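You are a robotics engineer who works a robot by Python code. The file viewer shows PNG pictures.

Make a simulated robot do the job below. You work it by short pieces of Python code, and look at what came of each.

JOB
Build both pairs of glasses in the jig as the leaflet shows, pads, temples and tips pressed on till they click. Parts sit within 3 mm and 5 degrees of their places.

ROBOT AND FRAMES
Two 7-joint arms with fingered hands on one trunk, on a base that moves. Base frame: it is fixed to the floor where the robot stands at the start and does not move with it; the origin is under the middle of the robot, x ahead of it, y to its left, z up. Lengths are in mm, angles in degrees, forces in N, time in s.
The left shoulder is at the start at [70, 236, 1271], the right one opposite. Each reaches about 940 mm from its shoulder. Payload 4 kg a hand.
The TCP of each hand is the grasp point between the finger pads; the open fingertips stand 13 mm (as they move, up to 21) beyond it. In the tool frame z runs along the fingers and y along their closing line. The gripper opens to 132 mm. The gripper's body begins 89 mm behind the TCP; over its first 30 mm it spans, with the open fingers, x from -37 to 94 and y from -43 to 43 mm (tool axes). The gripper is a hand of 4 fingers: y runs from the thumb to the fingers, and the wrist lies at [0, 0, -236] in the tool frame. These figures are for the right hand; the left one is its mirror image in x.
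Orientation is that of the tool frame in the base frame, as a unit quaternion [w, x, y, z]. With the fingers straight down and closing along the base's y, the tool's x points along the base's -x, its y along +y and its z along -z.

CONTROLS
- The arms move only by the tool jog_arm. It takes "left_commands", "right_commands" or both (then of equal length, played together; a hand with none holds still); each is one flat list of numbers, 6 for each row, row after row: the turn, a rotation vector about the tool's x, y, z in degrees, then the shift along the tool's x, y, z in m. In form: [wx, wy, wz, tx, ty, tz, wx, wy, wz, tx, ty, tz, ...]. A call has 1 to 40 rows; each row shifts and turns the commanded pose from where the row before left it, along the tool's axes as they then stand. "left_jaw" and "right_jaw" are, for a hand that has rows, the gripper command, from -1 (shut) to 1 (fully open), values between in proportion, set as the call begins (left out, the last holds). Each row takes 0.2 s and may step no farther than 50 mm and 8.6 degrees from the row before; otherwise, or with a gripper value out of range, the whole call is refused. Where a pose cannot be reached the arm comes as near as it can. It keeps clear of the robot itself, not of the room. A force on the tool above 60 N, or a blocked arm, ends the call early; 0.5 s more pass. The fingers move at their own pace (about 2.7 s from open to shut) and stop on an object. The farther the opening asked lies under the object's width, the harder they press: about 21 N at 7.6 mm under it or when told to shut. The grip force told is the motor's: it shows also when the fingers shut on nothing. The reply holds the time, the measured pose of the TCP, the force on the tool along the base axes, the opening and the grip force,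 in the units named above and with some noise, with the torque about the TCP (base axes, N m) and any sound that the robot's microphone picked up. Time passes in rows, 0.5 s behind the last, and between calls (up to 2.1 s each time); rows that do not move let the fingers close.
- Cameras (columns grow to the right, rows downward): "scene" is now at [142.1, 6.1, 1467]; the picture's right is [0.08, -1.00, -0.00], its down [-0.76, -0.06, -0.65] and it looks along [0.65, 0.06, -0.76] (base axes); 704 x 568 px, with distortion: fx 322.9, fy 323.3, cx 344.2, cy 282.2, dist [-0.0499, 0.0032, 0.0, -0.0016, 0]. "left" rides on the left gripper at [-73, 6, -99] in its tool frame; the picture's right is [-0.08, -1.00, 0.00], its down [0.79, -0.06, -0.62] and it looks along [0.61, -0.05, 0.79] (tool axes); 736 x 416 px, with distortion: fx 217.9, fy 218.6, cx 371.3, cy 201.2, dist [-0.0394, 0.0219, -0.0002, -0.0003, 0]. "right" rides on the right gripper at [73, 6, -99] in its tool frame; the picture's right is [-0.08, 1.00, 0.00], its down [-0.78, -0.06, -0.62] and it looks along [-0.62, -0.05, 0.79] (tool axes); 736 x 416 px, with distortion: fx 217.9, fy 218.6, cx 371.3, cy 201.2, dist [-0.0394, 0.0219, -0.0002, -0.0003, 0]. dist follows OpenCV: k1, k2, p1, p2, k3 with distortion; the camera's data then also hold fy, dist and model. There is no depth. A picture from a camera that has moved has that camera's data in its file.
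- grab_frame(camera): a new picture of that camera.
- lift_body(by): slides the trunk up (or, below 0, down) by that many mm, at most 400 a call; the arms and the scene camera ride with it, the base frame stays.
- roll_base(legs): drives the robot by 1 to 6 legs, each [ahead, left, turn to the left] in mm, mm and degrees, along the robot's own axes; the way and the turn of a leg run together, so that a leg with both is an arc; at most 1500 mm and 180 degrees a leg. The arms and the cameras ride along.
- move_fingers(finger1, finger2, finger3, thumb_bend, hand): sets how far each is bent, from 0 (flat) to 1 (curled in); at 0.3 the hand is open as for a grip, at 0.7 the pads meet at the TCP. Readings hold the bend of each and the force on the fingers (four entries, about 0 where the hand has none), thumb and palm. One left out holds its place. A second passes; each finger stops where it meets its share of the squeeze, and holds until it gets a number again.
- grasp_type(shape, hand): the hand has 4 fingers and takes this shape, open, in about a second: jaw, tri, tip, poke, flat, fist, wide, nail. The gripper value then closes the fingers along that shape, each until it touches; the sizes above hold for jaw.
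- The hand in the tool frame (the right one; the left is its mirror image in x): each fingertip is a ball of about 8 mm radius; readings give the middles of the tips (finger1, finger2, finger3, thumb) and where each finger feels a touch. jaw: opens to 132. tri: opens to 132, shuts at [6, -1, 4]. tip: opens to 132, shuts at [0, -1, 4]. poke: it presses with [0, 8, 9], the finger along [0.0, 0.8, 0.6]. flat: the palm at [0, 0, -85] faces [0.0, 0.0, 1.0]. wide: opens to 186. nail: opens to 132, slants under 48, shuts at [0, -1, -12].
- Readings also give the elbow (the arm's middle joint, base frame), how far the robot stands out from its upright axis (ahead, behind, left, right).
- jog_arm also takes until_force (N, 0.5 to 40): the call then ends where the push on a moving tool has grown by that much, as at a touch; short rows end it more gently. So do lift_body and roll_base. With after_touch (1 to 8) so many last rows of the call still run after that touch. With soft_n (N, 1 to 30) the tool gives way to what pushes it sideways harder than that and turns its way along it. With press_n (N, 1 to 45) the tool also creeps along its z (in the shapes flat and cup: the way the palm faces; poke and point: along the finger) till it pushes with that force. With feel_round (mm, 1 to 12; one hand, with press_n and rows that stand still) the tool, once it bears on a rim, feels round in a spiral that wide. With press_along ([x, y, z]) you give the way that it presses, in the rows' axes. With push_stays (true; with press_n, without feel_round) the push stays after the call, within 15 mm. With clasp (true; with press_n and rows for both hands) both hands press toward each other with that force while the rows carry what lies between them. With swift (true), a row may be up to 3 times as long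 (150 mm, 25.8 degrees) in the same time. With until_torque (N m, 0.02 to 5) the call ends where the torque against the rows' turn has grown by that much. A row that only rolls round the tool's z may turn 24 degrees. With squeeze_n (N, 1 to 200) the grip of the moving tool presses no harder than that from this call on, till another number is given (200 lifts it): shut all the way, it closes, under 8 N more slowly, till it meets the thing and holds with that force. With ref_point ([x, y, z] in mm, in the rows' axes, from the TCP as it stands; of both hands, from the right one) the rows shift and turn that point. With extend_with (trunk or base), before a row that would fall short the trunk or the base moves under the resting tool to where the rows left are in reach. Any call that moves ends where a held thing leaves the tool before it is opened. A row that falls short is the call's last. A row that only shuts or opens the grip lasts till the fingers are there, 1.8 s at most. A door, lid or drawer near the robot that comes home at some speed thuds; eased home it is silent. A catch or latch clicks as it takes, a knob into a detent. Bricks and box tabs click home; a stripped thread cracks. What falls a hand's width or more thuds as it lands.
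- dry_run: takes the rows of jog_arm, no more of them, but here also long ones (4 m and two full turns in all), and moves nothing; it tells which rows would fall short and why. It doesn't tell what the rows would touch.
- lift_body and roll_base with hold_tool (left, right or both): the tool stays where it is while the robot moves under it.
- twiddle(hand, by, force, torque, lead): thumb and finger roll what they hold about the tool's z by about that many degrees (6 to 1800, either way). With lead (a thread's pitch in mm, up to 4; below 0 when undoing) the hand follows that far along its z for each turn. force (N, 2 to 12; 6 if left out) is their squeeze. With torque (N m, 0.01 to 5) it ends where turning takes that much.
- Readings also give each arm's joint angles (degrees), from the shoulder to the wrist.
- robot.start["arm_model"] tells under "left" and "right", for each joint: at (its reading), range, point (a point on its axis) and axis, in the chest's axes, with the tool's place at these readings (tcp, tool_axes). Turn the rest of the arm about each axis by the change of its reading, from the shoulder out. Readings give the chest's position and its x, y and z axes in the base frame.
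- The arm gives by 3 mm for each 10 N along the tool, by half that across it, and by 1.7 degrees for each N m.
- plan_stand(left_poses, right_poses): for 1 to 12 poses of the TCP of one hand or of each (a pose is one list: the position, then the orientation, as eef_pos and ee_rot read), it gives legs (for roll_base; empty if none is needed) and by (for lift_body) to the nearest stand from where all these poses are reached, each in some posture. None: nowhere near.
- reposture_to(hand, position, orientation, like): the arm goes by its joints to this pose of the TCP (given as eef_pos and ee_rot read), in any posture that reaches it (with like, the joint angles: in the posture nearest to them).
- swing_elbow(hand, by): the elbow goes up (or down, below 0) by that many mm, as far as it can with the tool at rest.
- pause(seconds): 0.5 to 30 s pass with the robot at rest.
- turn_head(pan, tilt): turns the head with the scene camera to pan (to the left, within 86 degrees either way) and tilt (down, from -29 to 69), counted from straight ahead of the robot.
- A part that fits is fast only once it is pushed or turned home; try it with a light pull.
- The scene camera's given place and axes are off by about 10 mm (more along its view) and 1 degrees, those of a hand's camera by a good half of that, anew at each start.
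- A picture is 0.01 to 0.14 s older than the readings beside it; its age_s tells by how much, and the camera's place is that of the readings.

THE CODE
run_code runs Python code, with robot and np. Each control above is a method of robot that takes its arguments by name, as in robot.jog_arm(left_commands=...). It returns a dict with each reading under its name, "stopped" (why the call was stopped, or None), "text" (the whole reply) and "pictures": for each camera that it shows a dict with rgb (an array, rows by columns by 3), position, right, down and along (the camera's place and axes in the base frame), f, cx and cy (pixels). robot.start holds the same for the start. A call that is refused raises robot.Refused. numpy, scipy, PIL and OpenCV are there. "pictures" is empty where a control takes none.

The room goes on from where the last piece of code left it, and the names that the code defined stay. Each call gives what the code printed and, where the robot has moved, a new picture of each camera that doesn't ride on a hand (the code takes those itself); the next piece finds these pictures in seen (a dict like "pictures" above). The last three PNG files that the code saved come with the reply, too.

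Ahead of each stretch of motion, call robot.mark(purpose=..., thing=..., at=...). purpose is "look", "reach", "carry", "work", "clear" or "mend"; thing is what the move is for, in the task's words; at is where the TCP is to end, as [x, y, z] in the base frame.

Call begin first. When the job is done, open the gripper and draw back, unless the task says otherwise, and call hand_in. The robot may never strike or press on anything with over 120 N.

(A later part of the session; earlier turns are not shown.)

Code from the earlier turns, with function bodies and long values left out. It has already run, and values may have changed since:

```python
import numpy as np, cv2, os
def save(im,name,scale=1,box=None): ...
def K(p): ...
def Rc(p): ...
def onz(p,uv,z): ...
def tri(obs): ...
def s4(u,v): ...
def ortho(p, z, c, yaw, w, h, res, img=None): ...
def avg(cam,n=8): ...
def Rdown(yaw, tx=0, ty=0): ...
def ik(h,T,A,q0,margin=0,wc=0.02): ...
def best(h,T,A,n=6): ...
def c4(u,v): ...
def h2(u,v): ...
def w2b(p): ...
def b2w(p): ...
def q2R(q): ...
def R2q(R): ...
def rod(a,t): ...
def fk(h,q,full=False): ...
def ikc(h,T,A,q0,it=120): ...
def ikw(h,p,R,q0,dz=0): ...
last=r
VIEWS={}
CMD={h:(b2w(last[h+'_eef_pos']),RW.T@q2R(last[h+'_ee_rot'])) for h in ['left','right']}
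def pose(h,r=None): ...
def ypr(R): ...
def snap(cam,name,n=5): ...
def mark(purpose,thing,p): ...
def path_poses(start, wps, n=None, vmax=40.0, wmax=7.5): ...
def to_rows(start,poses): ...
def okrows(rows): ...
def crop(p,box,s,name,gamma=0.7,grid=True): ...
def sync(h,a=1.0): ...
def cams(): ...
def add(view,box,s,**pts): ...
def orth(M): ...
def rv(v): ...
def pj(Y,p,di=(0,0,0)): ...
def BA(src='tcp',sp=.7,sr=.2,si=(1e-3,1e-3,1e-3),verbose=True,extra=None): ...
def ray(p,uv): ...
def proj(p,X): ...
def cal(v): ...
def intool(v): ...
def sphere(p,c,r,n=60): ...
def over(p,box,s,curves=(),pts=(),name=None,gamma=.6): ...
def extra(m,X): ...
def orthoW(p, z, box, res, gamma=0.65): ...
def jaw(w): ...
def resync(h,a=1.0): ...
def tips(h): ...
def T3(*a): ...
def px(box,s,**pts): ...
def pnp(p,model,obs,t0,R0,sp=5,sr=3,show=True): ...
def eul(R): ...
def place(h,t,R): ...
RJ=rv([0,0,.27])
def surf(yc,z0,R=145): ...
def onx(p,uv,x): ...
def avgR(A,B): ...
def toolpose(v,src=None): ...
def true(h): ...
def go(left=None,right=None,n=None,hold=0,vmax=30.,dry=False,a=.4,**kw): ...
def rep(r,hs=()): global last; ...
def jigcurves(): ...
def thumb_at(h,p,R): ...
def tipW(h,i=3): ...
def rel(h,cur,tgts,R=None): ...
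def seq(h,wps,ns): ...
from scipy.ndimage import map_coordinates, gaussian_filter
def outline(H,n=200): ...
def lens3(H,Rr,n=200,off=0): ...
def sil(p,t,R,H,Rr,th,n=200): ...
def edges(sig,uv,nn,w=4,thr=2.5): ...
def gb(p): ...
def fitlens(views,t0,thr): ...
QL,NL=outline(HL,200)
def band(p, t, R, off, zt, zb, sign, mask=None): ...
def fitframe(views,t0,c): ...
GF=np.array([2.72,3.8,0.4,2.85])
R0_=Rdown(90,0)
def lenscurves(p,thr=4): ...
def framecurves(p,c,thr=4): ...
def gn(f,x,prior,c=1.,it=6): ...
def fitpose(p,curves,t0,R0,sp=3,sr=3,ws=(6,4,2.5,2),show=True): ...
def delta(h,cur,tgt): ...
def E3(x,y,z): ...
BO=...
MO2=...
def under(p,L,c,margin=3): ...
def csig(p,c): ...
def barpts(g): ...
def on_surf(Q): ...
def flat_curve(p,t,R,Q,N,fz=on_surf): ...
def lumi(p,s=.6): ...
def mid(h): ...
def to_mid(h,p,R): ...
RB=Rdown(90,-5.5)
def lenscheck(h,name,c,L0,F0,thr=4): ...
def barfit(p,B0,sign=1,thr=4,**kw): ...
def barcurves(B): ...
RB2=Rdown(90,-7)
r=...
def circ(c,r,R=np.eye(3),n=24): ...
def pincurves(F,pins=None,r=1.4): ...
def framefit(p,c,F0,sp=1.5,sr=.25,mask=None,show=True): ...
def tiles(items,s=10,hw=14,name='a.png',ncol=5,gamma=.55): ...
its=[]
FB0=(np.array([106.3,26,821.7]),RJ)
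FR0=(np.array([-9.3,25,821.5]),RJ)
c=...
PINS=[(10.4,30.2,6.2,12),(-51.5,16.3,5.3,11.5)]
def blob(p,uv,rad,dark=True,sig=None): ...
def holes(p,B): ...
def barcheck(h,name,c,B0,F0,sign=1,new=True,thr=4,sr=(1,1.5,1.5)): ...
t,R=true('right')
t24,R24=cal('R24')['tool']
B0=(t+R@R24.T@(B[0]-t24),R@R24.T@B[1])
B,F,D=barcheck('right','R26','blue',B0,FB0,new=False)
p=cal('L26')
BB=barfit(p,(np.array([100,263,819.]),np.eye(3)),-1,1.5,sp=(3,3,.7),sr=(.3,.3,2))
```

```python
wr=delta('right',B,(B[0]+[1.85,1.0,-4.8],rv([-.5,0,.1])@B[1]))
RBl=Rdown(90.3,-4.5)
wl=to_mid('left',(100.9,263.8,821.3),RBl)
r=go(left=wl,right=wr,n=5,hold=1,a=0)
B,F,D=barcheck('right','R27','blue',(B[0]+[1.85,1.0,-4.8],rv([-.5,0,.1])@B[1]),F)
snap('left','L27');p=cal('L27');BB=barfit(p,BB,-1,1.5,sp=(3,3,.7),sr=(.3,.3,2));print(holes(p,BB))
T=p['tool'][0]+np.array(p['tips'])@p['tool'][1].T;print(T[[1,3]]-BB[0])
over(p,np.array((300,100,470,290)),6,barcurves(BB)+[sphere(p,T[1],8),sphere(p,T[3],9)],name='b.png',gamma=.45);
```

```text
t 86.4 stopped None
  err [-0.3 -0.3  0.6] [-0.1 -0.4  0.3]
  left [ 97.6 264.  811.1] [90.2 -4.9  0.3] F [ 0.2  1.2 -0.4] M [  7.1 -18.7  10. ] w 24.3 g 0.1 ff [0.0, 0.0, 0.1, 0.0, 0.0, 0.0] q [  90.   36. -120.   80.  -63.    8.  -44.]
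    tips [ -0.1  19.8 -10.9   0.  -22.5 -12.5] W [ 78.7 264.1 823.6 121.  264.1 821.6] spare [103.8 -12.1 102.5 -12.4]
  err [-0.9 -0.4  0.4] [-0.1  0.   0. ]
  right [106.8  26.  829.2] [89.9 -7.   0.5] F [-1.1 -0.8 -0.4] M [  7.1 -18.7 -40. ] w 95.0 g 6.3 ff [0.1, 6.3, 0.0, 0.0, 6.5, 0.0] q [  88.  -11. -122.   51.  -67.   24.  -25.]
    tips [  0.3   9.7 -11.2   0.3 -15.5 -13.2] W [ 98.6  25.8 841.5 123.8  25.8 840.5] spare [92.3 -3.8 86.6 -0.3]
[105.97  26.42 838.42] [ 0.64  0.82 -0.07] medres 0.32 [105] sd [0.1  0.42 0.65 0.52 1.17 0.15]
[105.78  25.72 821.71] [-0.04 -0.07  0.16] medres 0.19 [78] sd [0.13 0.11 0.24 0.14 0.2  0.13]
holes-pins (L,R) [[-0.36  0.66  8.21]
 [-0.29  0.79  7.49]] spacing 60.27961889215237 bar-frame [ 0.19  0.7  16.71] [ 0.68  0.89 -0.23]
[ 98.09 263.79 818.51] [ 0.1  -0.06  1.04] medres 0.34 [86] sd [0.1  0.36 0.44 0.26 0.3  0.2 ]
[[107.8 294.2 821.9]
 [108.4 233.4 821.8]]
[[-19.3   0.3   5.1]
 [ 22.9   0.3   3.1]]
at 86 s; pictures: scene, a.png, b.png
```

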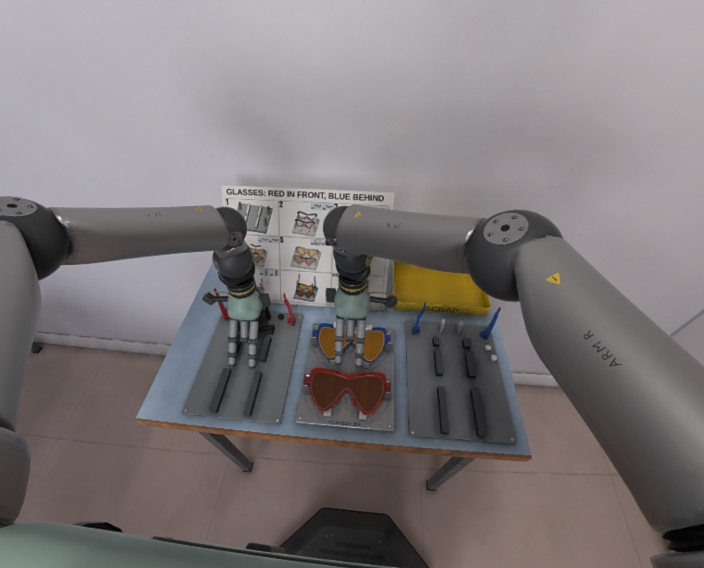

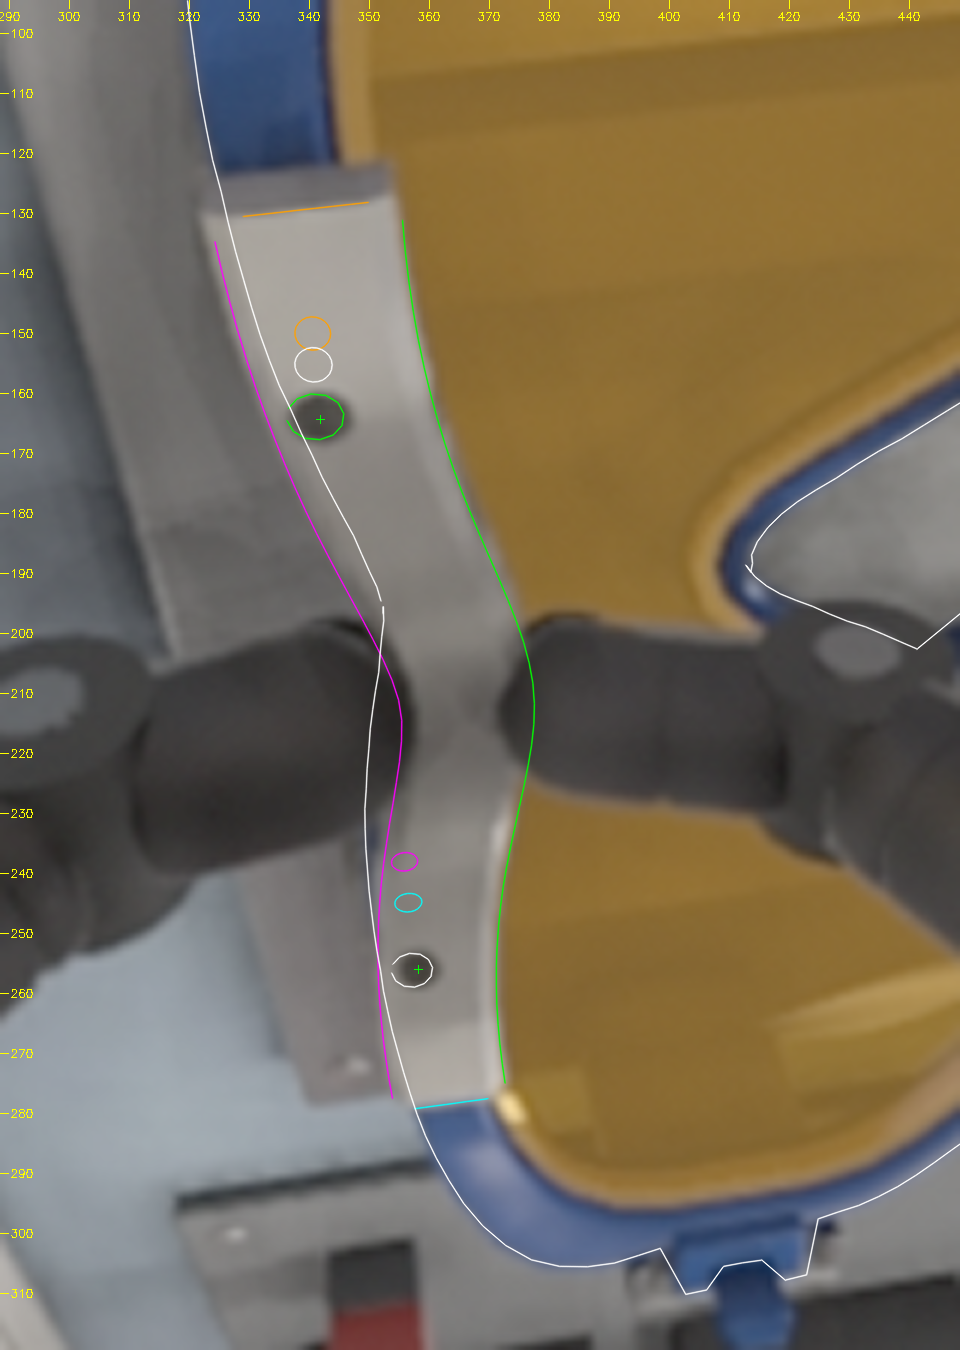

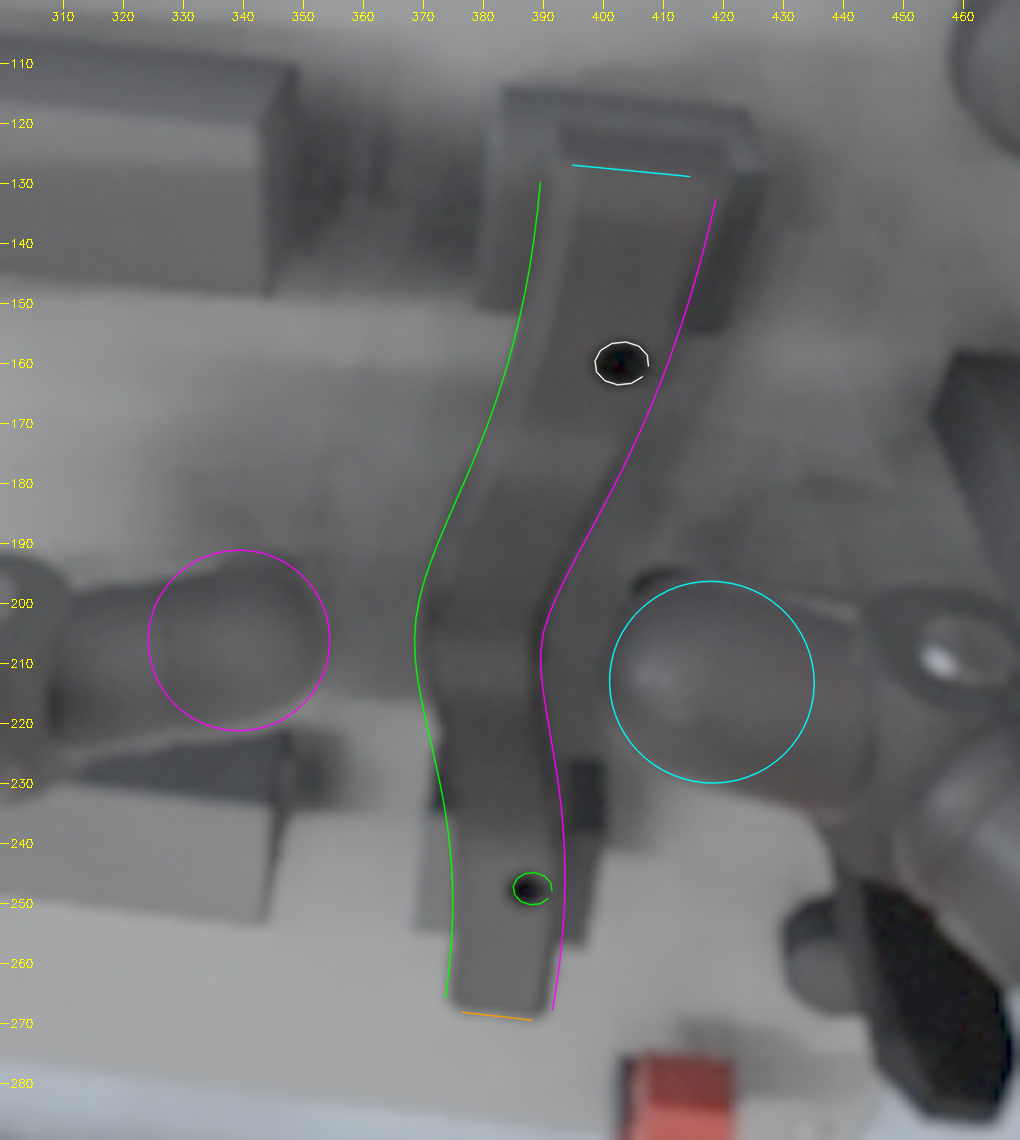

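```python
import inspect
p,R=CMD['right']
mark('carry','white brow bar',p+[.35,-.6,-8])
r=go(right=[(p+[.35,-.6,-1.2],R),(p+[.35,-.6,-8.0],R)],n=8,hold=1,until_force=3,a=0)
B,F,D=barcheck('right','R28','blue',(B[0]+[.35,-.6,-7],B[1]),F)
```

```text
t 88.7 stopped stopped in row 9 (right hand): the force on the tool changed by as much as was asked; the commanded pose now lies on the row's line, as far along as the tool got
  >> heard: snap
  right [107.6  27.  823.4] [89.9 -7.1  0.6] F [0.4 0.8 0.2] M [  2.6 -63.2 -30. ] w 94.4 g 7.4 ff [0.0, 7.2, 0.1, 0.0, 7.3, 0.1] q [  87.  -11. -122.   49.  -67.   24.  -26.]
    tips [  0.3   9.7 -11.2   0.3 -15.5 -13.2] W [ 99.4  26.8 835.7 124.6  26.8 834.6] spare [92.3 -3.8 86.6 -0.3]
[106.51  27.54 832.68] [0.82 0.5  0.17] medres 0.3 [103] sd [0.1  0.42 0.64 0.52 1.16 0.16]
[105.75  25.86 823.32] [-0.33  0.13  0.17] medres 0.13 [64] sd [0.13 0.11 0.22 0.14 0.2  0.14]
holes-pins (L,R) [[-0.19  1.7   1.21]
 [ 0.2   1.8  -0.01]] spacing 60.30331561612327 bar-frame [0.76 1.68 9.37] [ 1.15  0.37 -0.01]
at 89 s; pictures: scene, a.png
```

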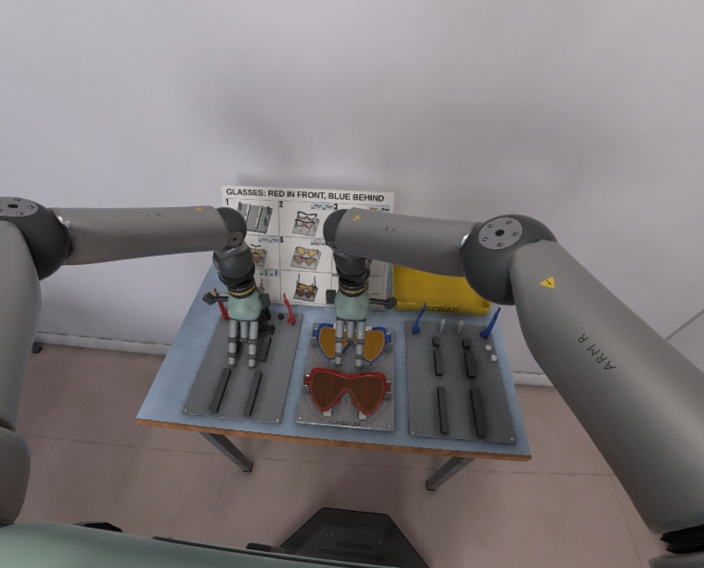

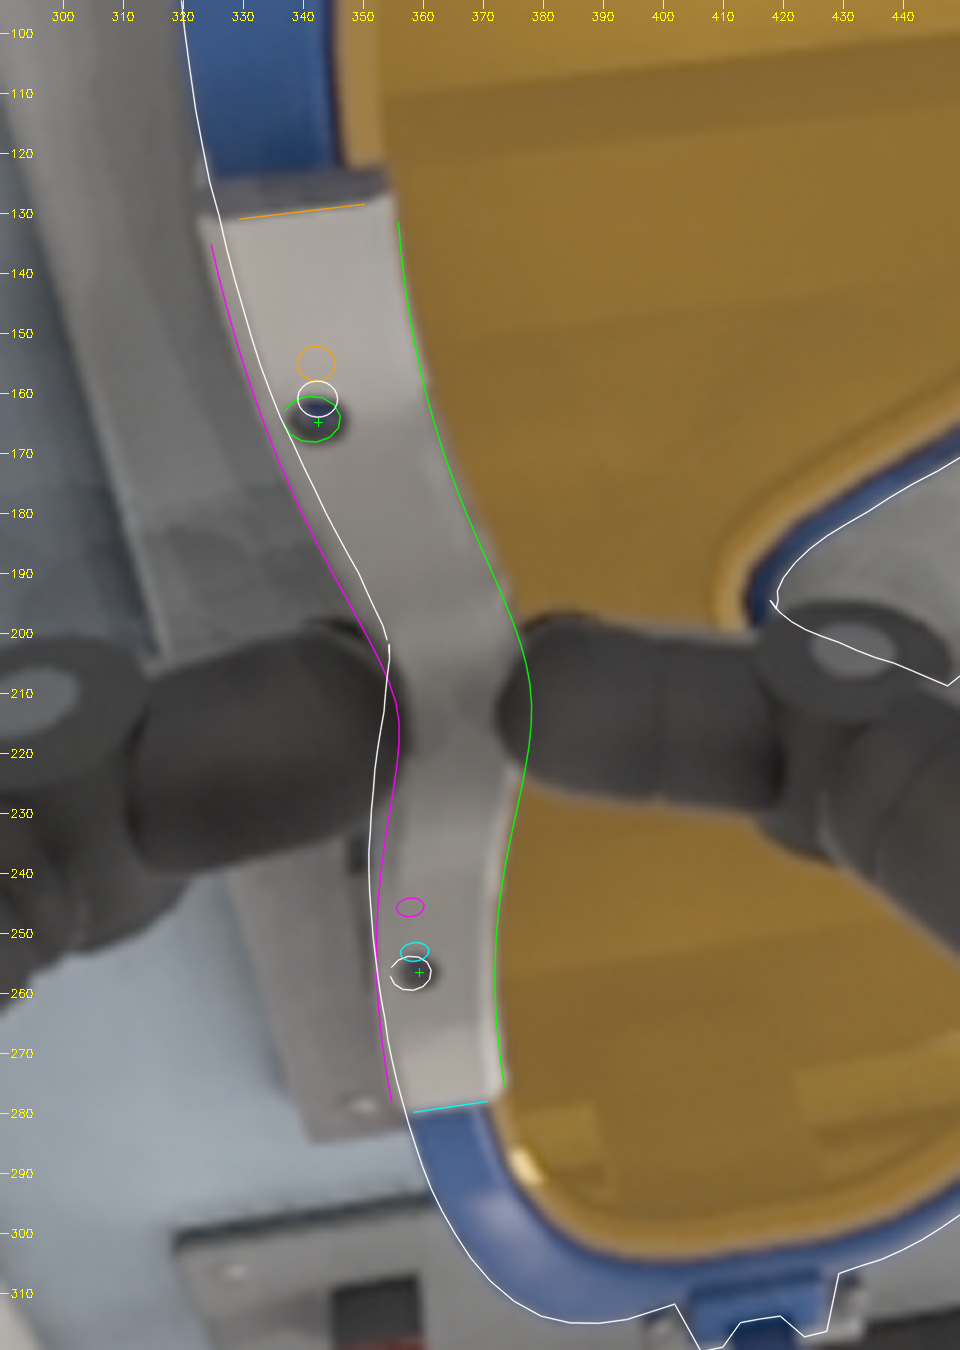

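```python
p,R=CMD['right']
mark('work','white brow bar',p+[0,0,-3])
r=go(right=(p+[0,0,-4.0],R),n=4,hold=1,until_force=4,a=0)
B,F,D=barcheck('right','R29','blue',(B[0]+[0,-.6,-2],B[1]),(F[0]+[0,0,-1.5],F[1]))
```

```text
t 90.1 stopped stopped in row 4 (right hand): the force on the tool changed by as much as was asked; the commanded pose now lies on the row's line, as far along as the tool got
  right [107.9  27.4 823. ] [89.9 -7.   0.5] F [-0.1 -0.8  1.6] M [ 16.5 -15.1 -50. ] w 94.4 g 7.3 ff [0.1, 7.5, 0.0, 0.0, 7.5, 0.0] q [  87.  -12. -122.   49.  -67.   24.  -26.]
    tips [  0.3   9.7 -11.2   0.3 -15.5 -13.2] W [ 99.7  27.2 835.3 124.9  27.2 834.2] spare [92.3 -3.8 86.6 -0.3]
[106.7   28.07 832.22] [ 1.22 -0.02  0.26] medres 0.3 [105] sd [0.1  0.42 0.64 0.52 1.16 0.16]
[105.99  26.22 822.93] [-0.22  0.09  0.22] medres 0.17 [64] sd [0.13 0.11 0.22 0.14 0.2  0.14]
holes-pins (L,R) [[-0.28  1.93  1.38]
 [ 0.15  2.05 -0.15]] spacing 60.2974688122993 bar-frame [0.71 1.85 9.3 ] [ 1.45 -0.11  0.04]
at 90 s; pictures: scene, a.png
```

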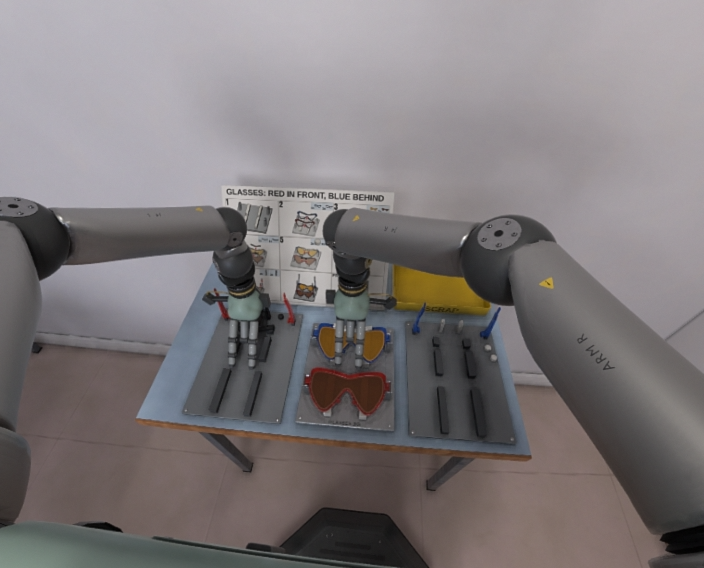

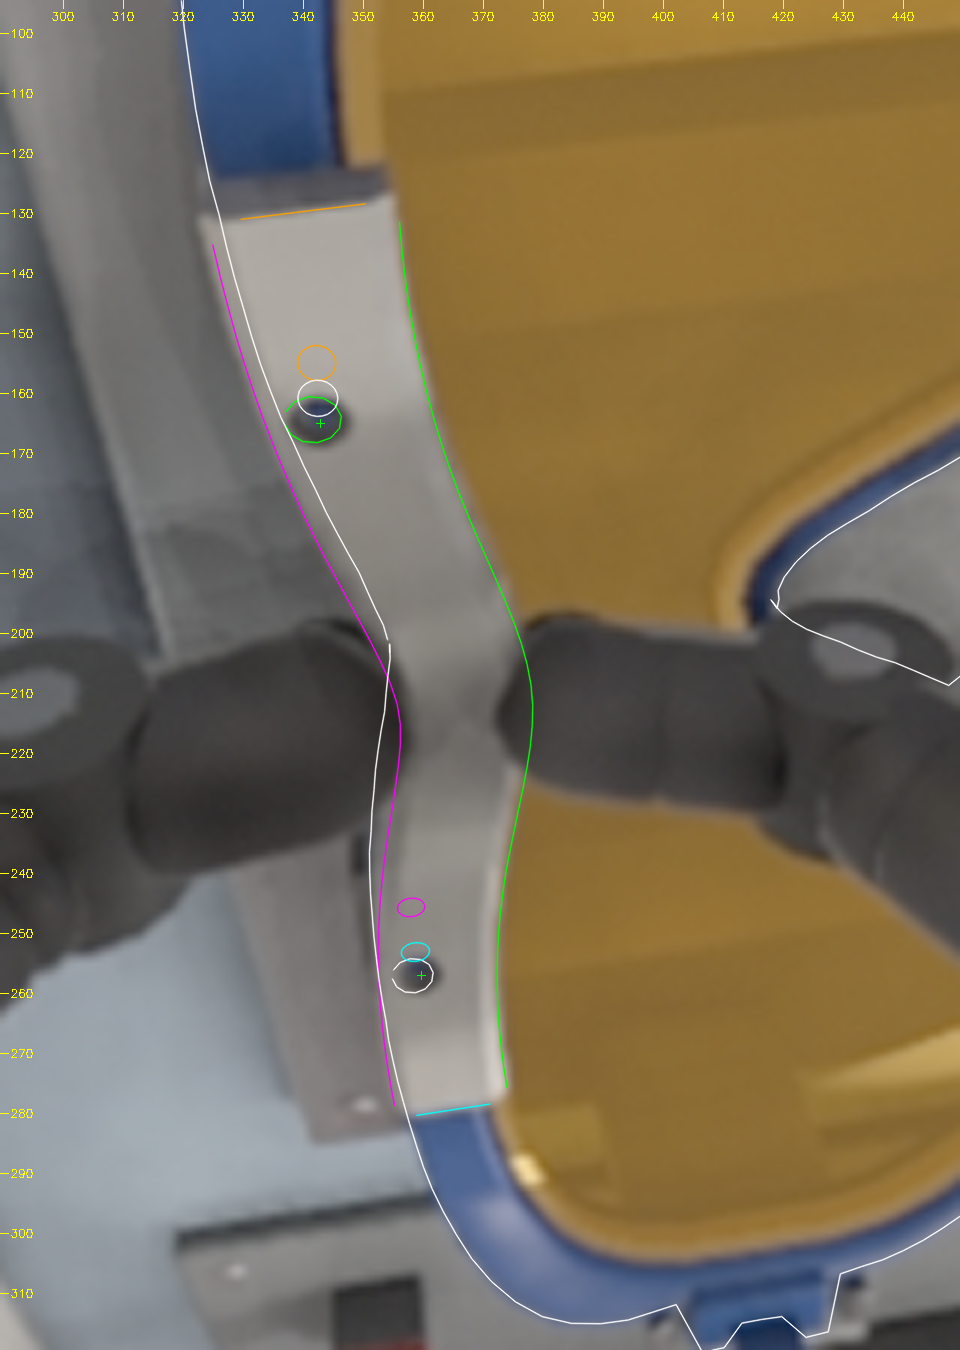

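```python
for v in VIEWS:
    p=VIEWS[v]
    if p.get('cam')=='right':
        try:
            q=cal(v);u=proj(q,np.array([[75.6,-310.7,814],[101.2,-301.5,814]]))
            print(v,q['position'],u.ravel(),np.linalg.norm(q['position']-[88,-306,814]).round())
        except Exception as e: print(v,e)
```

```text
R0 [-143.2 -289.8 1095.4] [333.7 198.5 338.  211.2] 365.0
R1 [-124.4 -300.5  994.7] [243.9 205.4 243.7 222.7] 279.0
R1b [-124.  -300.1  994.6] [243.7 205.1 243.4 222.5] 279.0
R2 [ -69.6 -323.1  975.1] [148.4  75.3 120.7  93.2] 226.0
R2b [ -69.6 -322.4  975.8] [149.4  74.8 121.9  92.8] 226.0
R3 [ -44.7 -286.5  946.7] [ 83.6 -22.1  43.3   9.5] 189.0
R4 [ -48.4 -288.5  915.2] [ -93.4  -71.7 -155.3  -26.6] 171.0
R5 [ -46.2 -287.5  914.6] [ -93.7  -79.4 -155.7  -32.7] 169.0
R6 [  16.3 -152.   979.4] [-17810.  -57264.5 -10515.1 -24248.2] 237.0
R7 [ 92.2 -46.7 942.6] [  261.1 15625.4  2350.3 24383. ] 289.0
R8 [ 90.6 -46.9 923.6] [ 416.2 4711.8  995.6 6255.5] 281.0
R9 [ 87.2 -47.7 953.1] [  986.4 33567.1  6660.8 59335.3] 293.0
R10 [  52.  -287.5  944.9] [312.1 -33.4 261.3   2.9] 137.0
R12 [  60.1 -286.1  931.9] [305.3 -47.2 246.2  -5.2] 123.0
R13 [  56.4 -288.6  920.4] [289.8 -45.3 226.    0.6] 112.0
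R14 [  56.5 -289.1  918.4] [289.1 -45.1 224.3   1.7] 110.0
R14b [  58.2 -289.2  920.9] [296.1 -42.4 232.6   2.9] 112.0
R15 [ 86.6 -49.1 948. ] [  865.5 18050.2  3869.  30072.8] 290.0
R16 [ 86.4 -46.6 936.4] [  597.5  8535.2  1868.1 12888.1] 287.0
R17 [ 85.4 -48.2 936.9] [  720.1  9332.7  2209.6 14391.3] 286.0
R18 [ 85.8 -47.8 936.5] [  668.6  9499.2  2133.8 14506.4] 286.0
R19 [ 85.1 -47.8 957.8] [  1982.1  53512.6  12740.1 105585.4] 296.0
R20 [  92.9 -288.7  941. ] [409.  -40.5 348.8  -1.8] 128.0
R21 [  99.6 -284.9  910.6] [418.2 -90.2 333.8 -30.8] 100.0
R22 [ 101.2 -286.1  908.3] [425.4 -87.1 339.1 -27.2] 97.0
R23 [ 100.9 -285.7  905.8] [427.7 -94.9 338.  -31.4] 95.0
R24 [ 100.9 -286.2  905.8] [427.8 -91.7 338.5 -29.1] 95.0
R26 [109.5 -48.3 929.3] [ 362.1 6189.6  986.  7064.4] 283.0
R27 [110.4 -46.6 926.2] [ 350.  5961.2  941.9 6748.2] 284.0
R28 [111.3 -45.5 920.4] [ 337.6 4286.3  746.8 4714.2] 282.0
R29 [111.5 -45.2 919.9] [ 334.8 4073.9  721.4 4469.1] 282.0
at 90 s; pictures: none, as the robot has not moved
```

```python
WP=np.array([[75.6,-310.7,812],[101.2,-301.5,812]])
it=[]
for v in ['R0','R1','R2b']:
    it.append((cal(v),WP.mean(0),[]))
tiles(it,s=8,hw=28,ncol=3,name='a.png',gamma=.9)
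BP=np.array([[125,310,812],[130,213,812]])
for v in VIEWS:
    p=VIEWS[v]
    if p.get('cam')=='left':
        q=cal(v);u=proj(q,BP)
        if ((u>0)&(u<[736,416])).all(1).any(): print(v,q['position'],u.ravel(),np.linalg.norm(q['position']-BP,axis=1).round())
save(VIEWS['L27']['rgb'],'b.png') if False else crop(VIEWS['L27'],(0,0,736,416),2,'b.png',gamma=.6)
```

```text
L2 [-69.3 319.6 986.7] [642.6  77.2 560.8 190.7] [261. 286.]
L2b [-69.2 319.3 986.4] [644.3  76.9 561.4 190.8] [261. 285.]
L3 [-50.8 337.3 951. ] [646.5 120.1 555.1 229.5] [226. 260.]
L4 [-52.6 338.4 920.4] [719.1 139.7 581.8 258. ] [210. 247.]
L5 [-52.6 337.5 921. ] [719.  137.2 581.9 256.6] [210. 246.]
L6 [-46.2 323.5 982.9] [615.7  86.2 541.9 197.7] [242. 269.]
L12 [ 57.9 337.5 952.1] [493.7 106.6 452.6 225.5] [158. 201.]
L13 [ 51.3 337.6 927.5] [525.6 120.3 468.5 248.1] [140. 187.]
L14 [ 51.9 339.2 922.7] [527.2 126.7 468.3 254.3] [136. 185.]
L14b [ 51.3 338.  927.1] [525.3 121.5 468.1 248.9] [139. 187.]
L15 [ 31.6 321.2 978.8] [528.2  73.3 479.3 194.7] [192. 222.]
L26 [102.4 337.8 928.1] [434.2 109.1 408.4 241.3] [121. 173.]
L27 [ 97.5 339.1 912.4] [446.6 122.7 414.  259.4] [108. 164.]
at 90 s; pictures: a.png, b.png
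```

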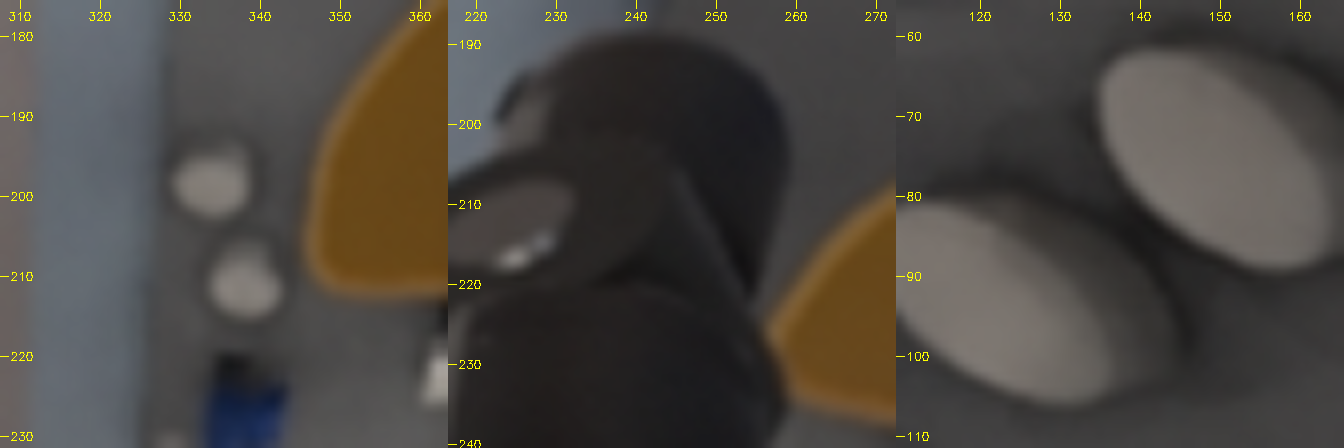

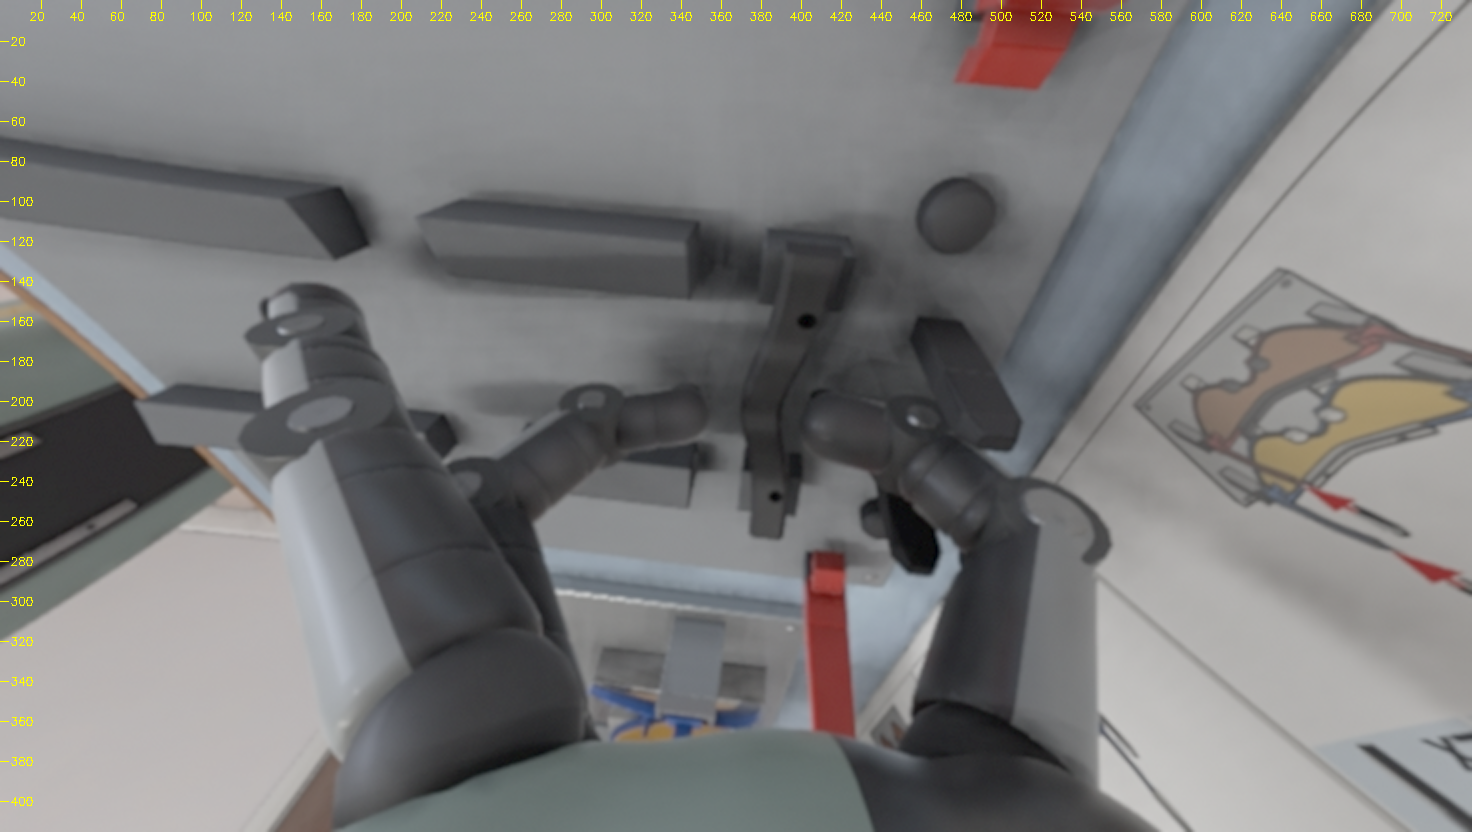

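```python
it=[]
X1=onz(cal('L27'),np.array([478,108.]),810);X2=onz(cal('L27'),np.array([440,258.]),810);print(X1,X2)
for X in [X1,X2]:
    for v in ['L3','L6','L12','L15','L26','L27']:
        it.append((cal(v),X,[circ(X,7.5)]))
tiles(it,s=6,hw=24,ncol=6,name='a.png',gamma=.5)
it=[]
for v in ['R0','R2b','R3','R10','R20']:
    it.append((cal(v),WP[1],[circ(x+[0,0,2],7.5) for x in WP]))
tiles(it,s=4,hw=48,ncol=3,name='b.png',gamma=.8)
```

```text
[137.1 317.2 810. ] [148.5 215.5 810. ]
at 90 s; pictures: a.png, b.png
```

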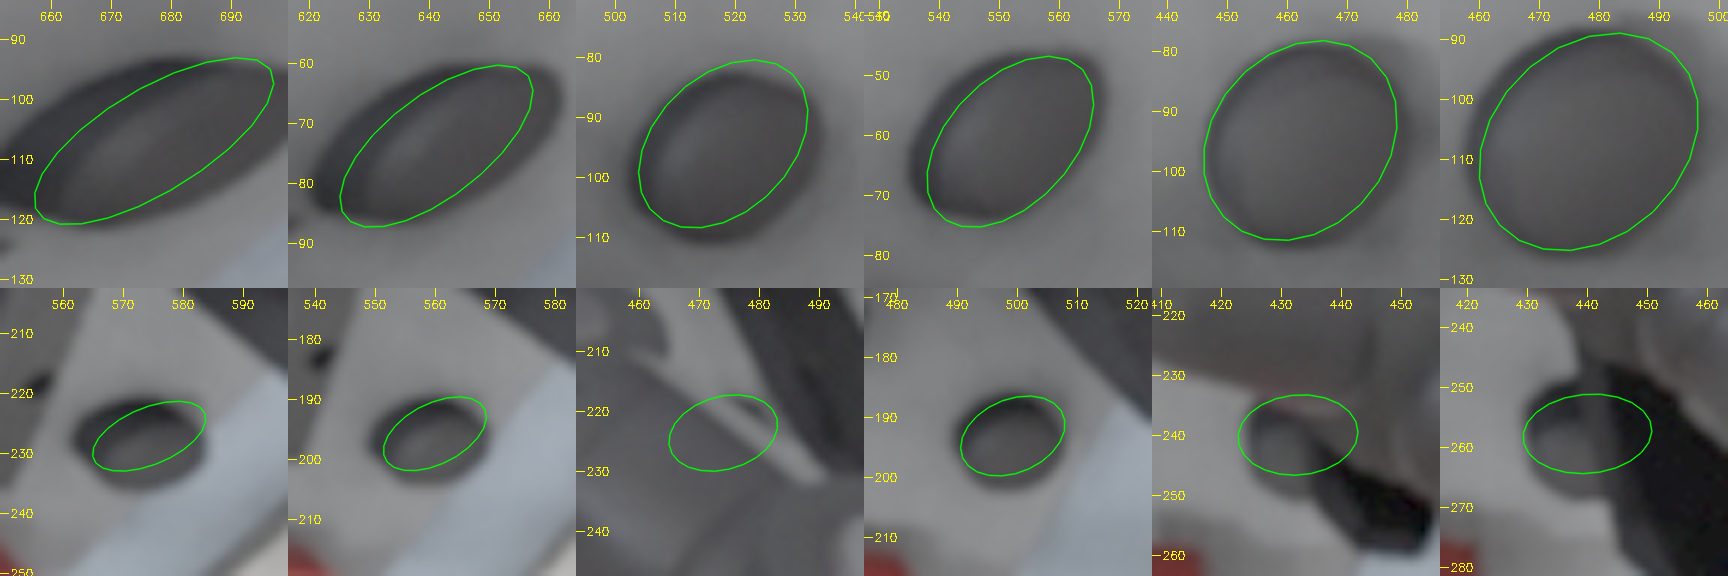

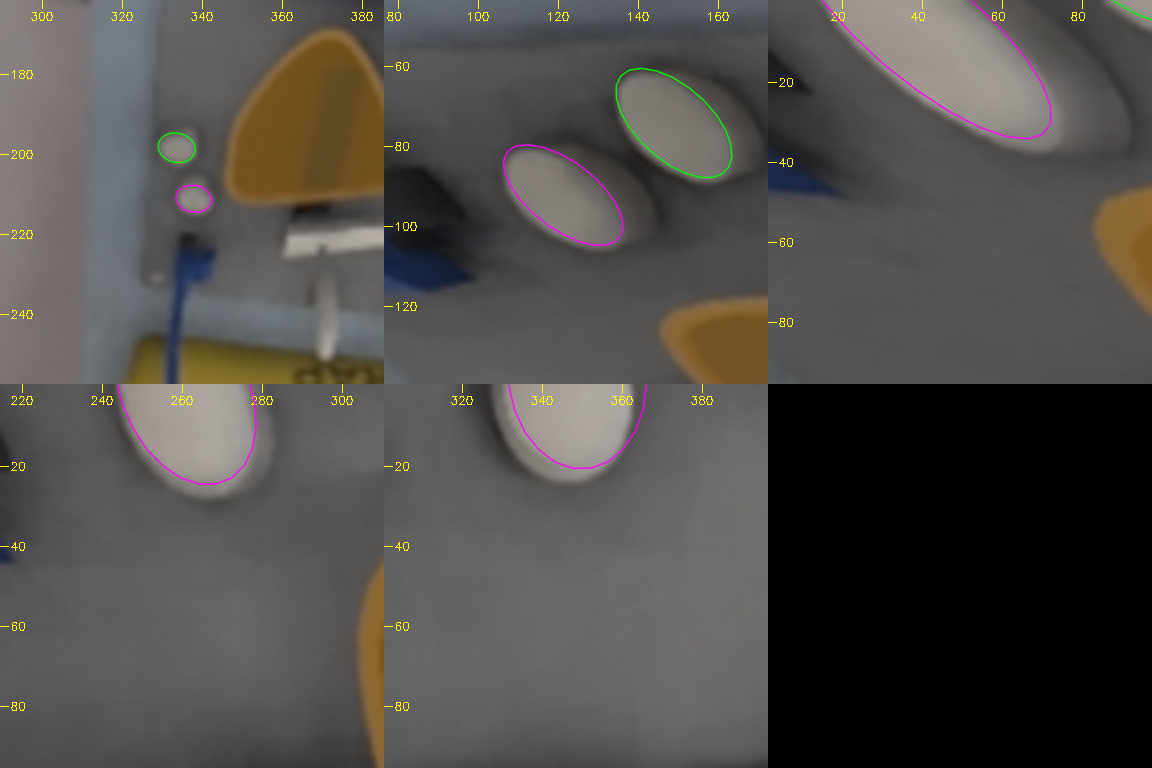

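```python
print(last['text'])
s=snap('scene','S30')
crop(s,(190,215,420,380),6,'a.png',gamma=.6)
crop(VIEWS['R29'],(100,100,640,416),3,'b.png',gamma=.55)
crop(VIEWS['L13'],(100,100,640,416),3,'c.png',gamma=.55);print(VIEWS['L13']['tips'],VIEWS['L27']['tips'])
```

```text
clock: 90.1
left_eef_pos: [936.3, 303.7, 811.8]
left_ee_rot: [-0.026, -0.568, 0.822, 0.033]
left_contact_force: [0.0, -0.6, 0.2]
left_moment: [-0.04, 0.02, 0.01]
left_grip_width: 24.3
left_grip_force: 0.0
left_shape: nail
left_bend: [0.01, 0.69, 0.01, 0.51]
left_finger forces: [0.1, 0.0, 0.0, 0.0, 0.1, 0.0]
left_fingertips: [[-23.4, 103.8, -12.1], [-0.1, 19.8, -10.9], [23.0, 102.5, -12.4], [0.0, -22.5, -12.5]]
left_joint angles: [90.3, 35.8, -120.3, 80.3, -63.3, 8.5, -44.5]
left_elbow: [810.4, 494.7, 1263.8]
right_eef_pos: [861.9, 79.3, 824.2]
right_ee_rot: [-0.038, -0.566, 0.822, 0.048]
right_contact_force: [-0.4, -0.7, 1.6]
right_moment: [0.01, -0.02, -0.05]
right_grip_width: 94.4
right_grip_force: 7.3
right_shape: fingers
right_bend: [0.12, 0.74, 0.16, 0.9]
right_finger forces: [0.1, 7.5, 0.0, 0.0, 7.5, 0.0]
right_fingertips: [[22.5, 92.3, -3.8], [0.3, 9.7, -11.2], [-23.2, 86.6, -0.3], [0.3, -15.5, -13.2]]
right_touch: [-, [0.3, 3.6, -11.0], -, [-1.8, -8.6, -8.8]]
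right_joint angles: [87.1, -11.6, -122.3, 48.8, -66.8, 24.0, -25.7]
right_elbow: [646.2, -36.7, 1243.9]
right joints allow a turn about the tool's z of: [210.0, -170.0]
trunk travel left (down, up): [-758.0, 182.0]
robot x, y, heading: [318.2, 237.1, -20.7]
stands out: [651.0, 288.0, 502.0, 302.0]
chest position: [324.2, 238.0, 1278.2]
chest axes: [[0.9351, -0.3543, -0.0042], [0.3543, 0.9351, -0.0013], [0.0044, -0.0002, 1.0]]
head pan, tilt: [4.8, 49.1]
stopped in row 4 (right hand): the force on the tool changed by as much as was asked; the commanded pose now lies on the row's line, as far along as the tool got
[[-23.5, 99.8, -9.9], [-0.4, 25.5, 5.6], [22.9, 100.3, -10.1], [-0.3, -27.0, 3.2]] [[-23.4, 103.8, -12.1], [-0.1, 19.8, -10.9], [23.0, 102.5, -12.4], [0.0, -22.5, -12.5]]
at 90 s; pictures: a.png, b.png, c.png
```

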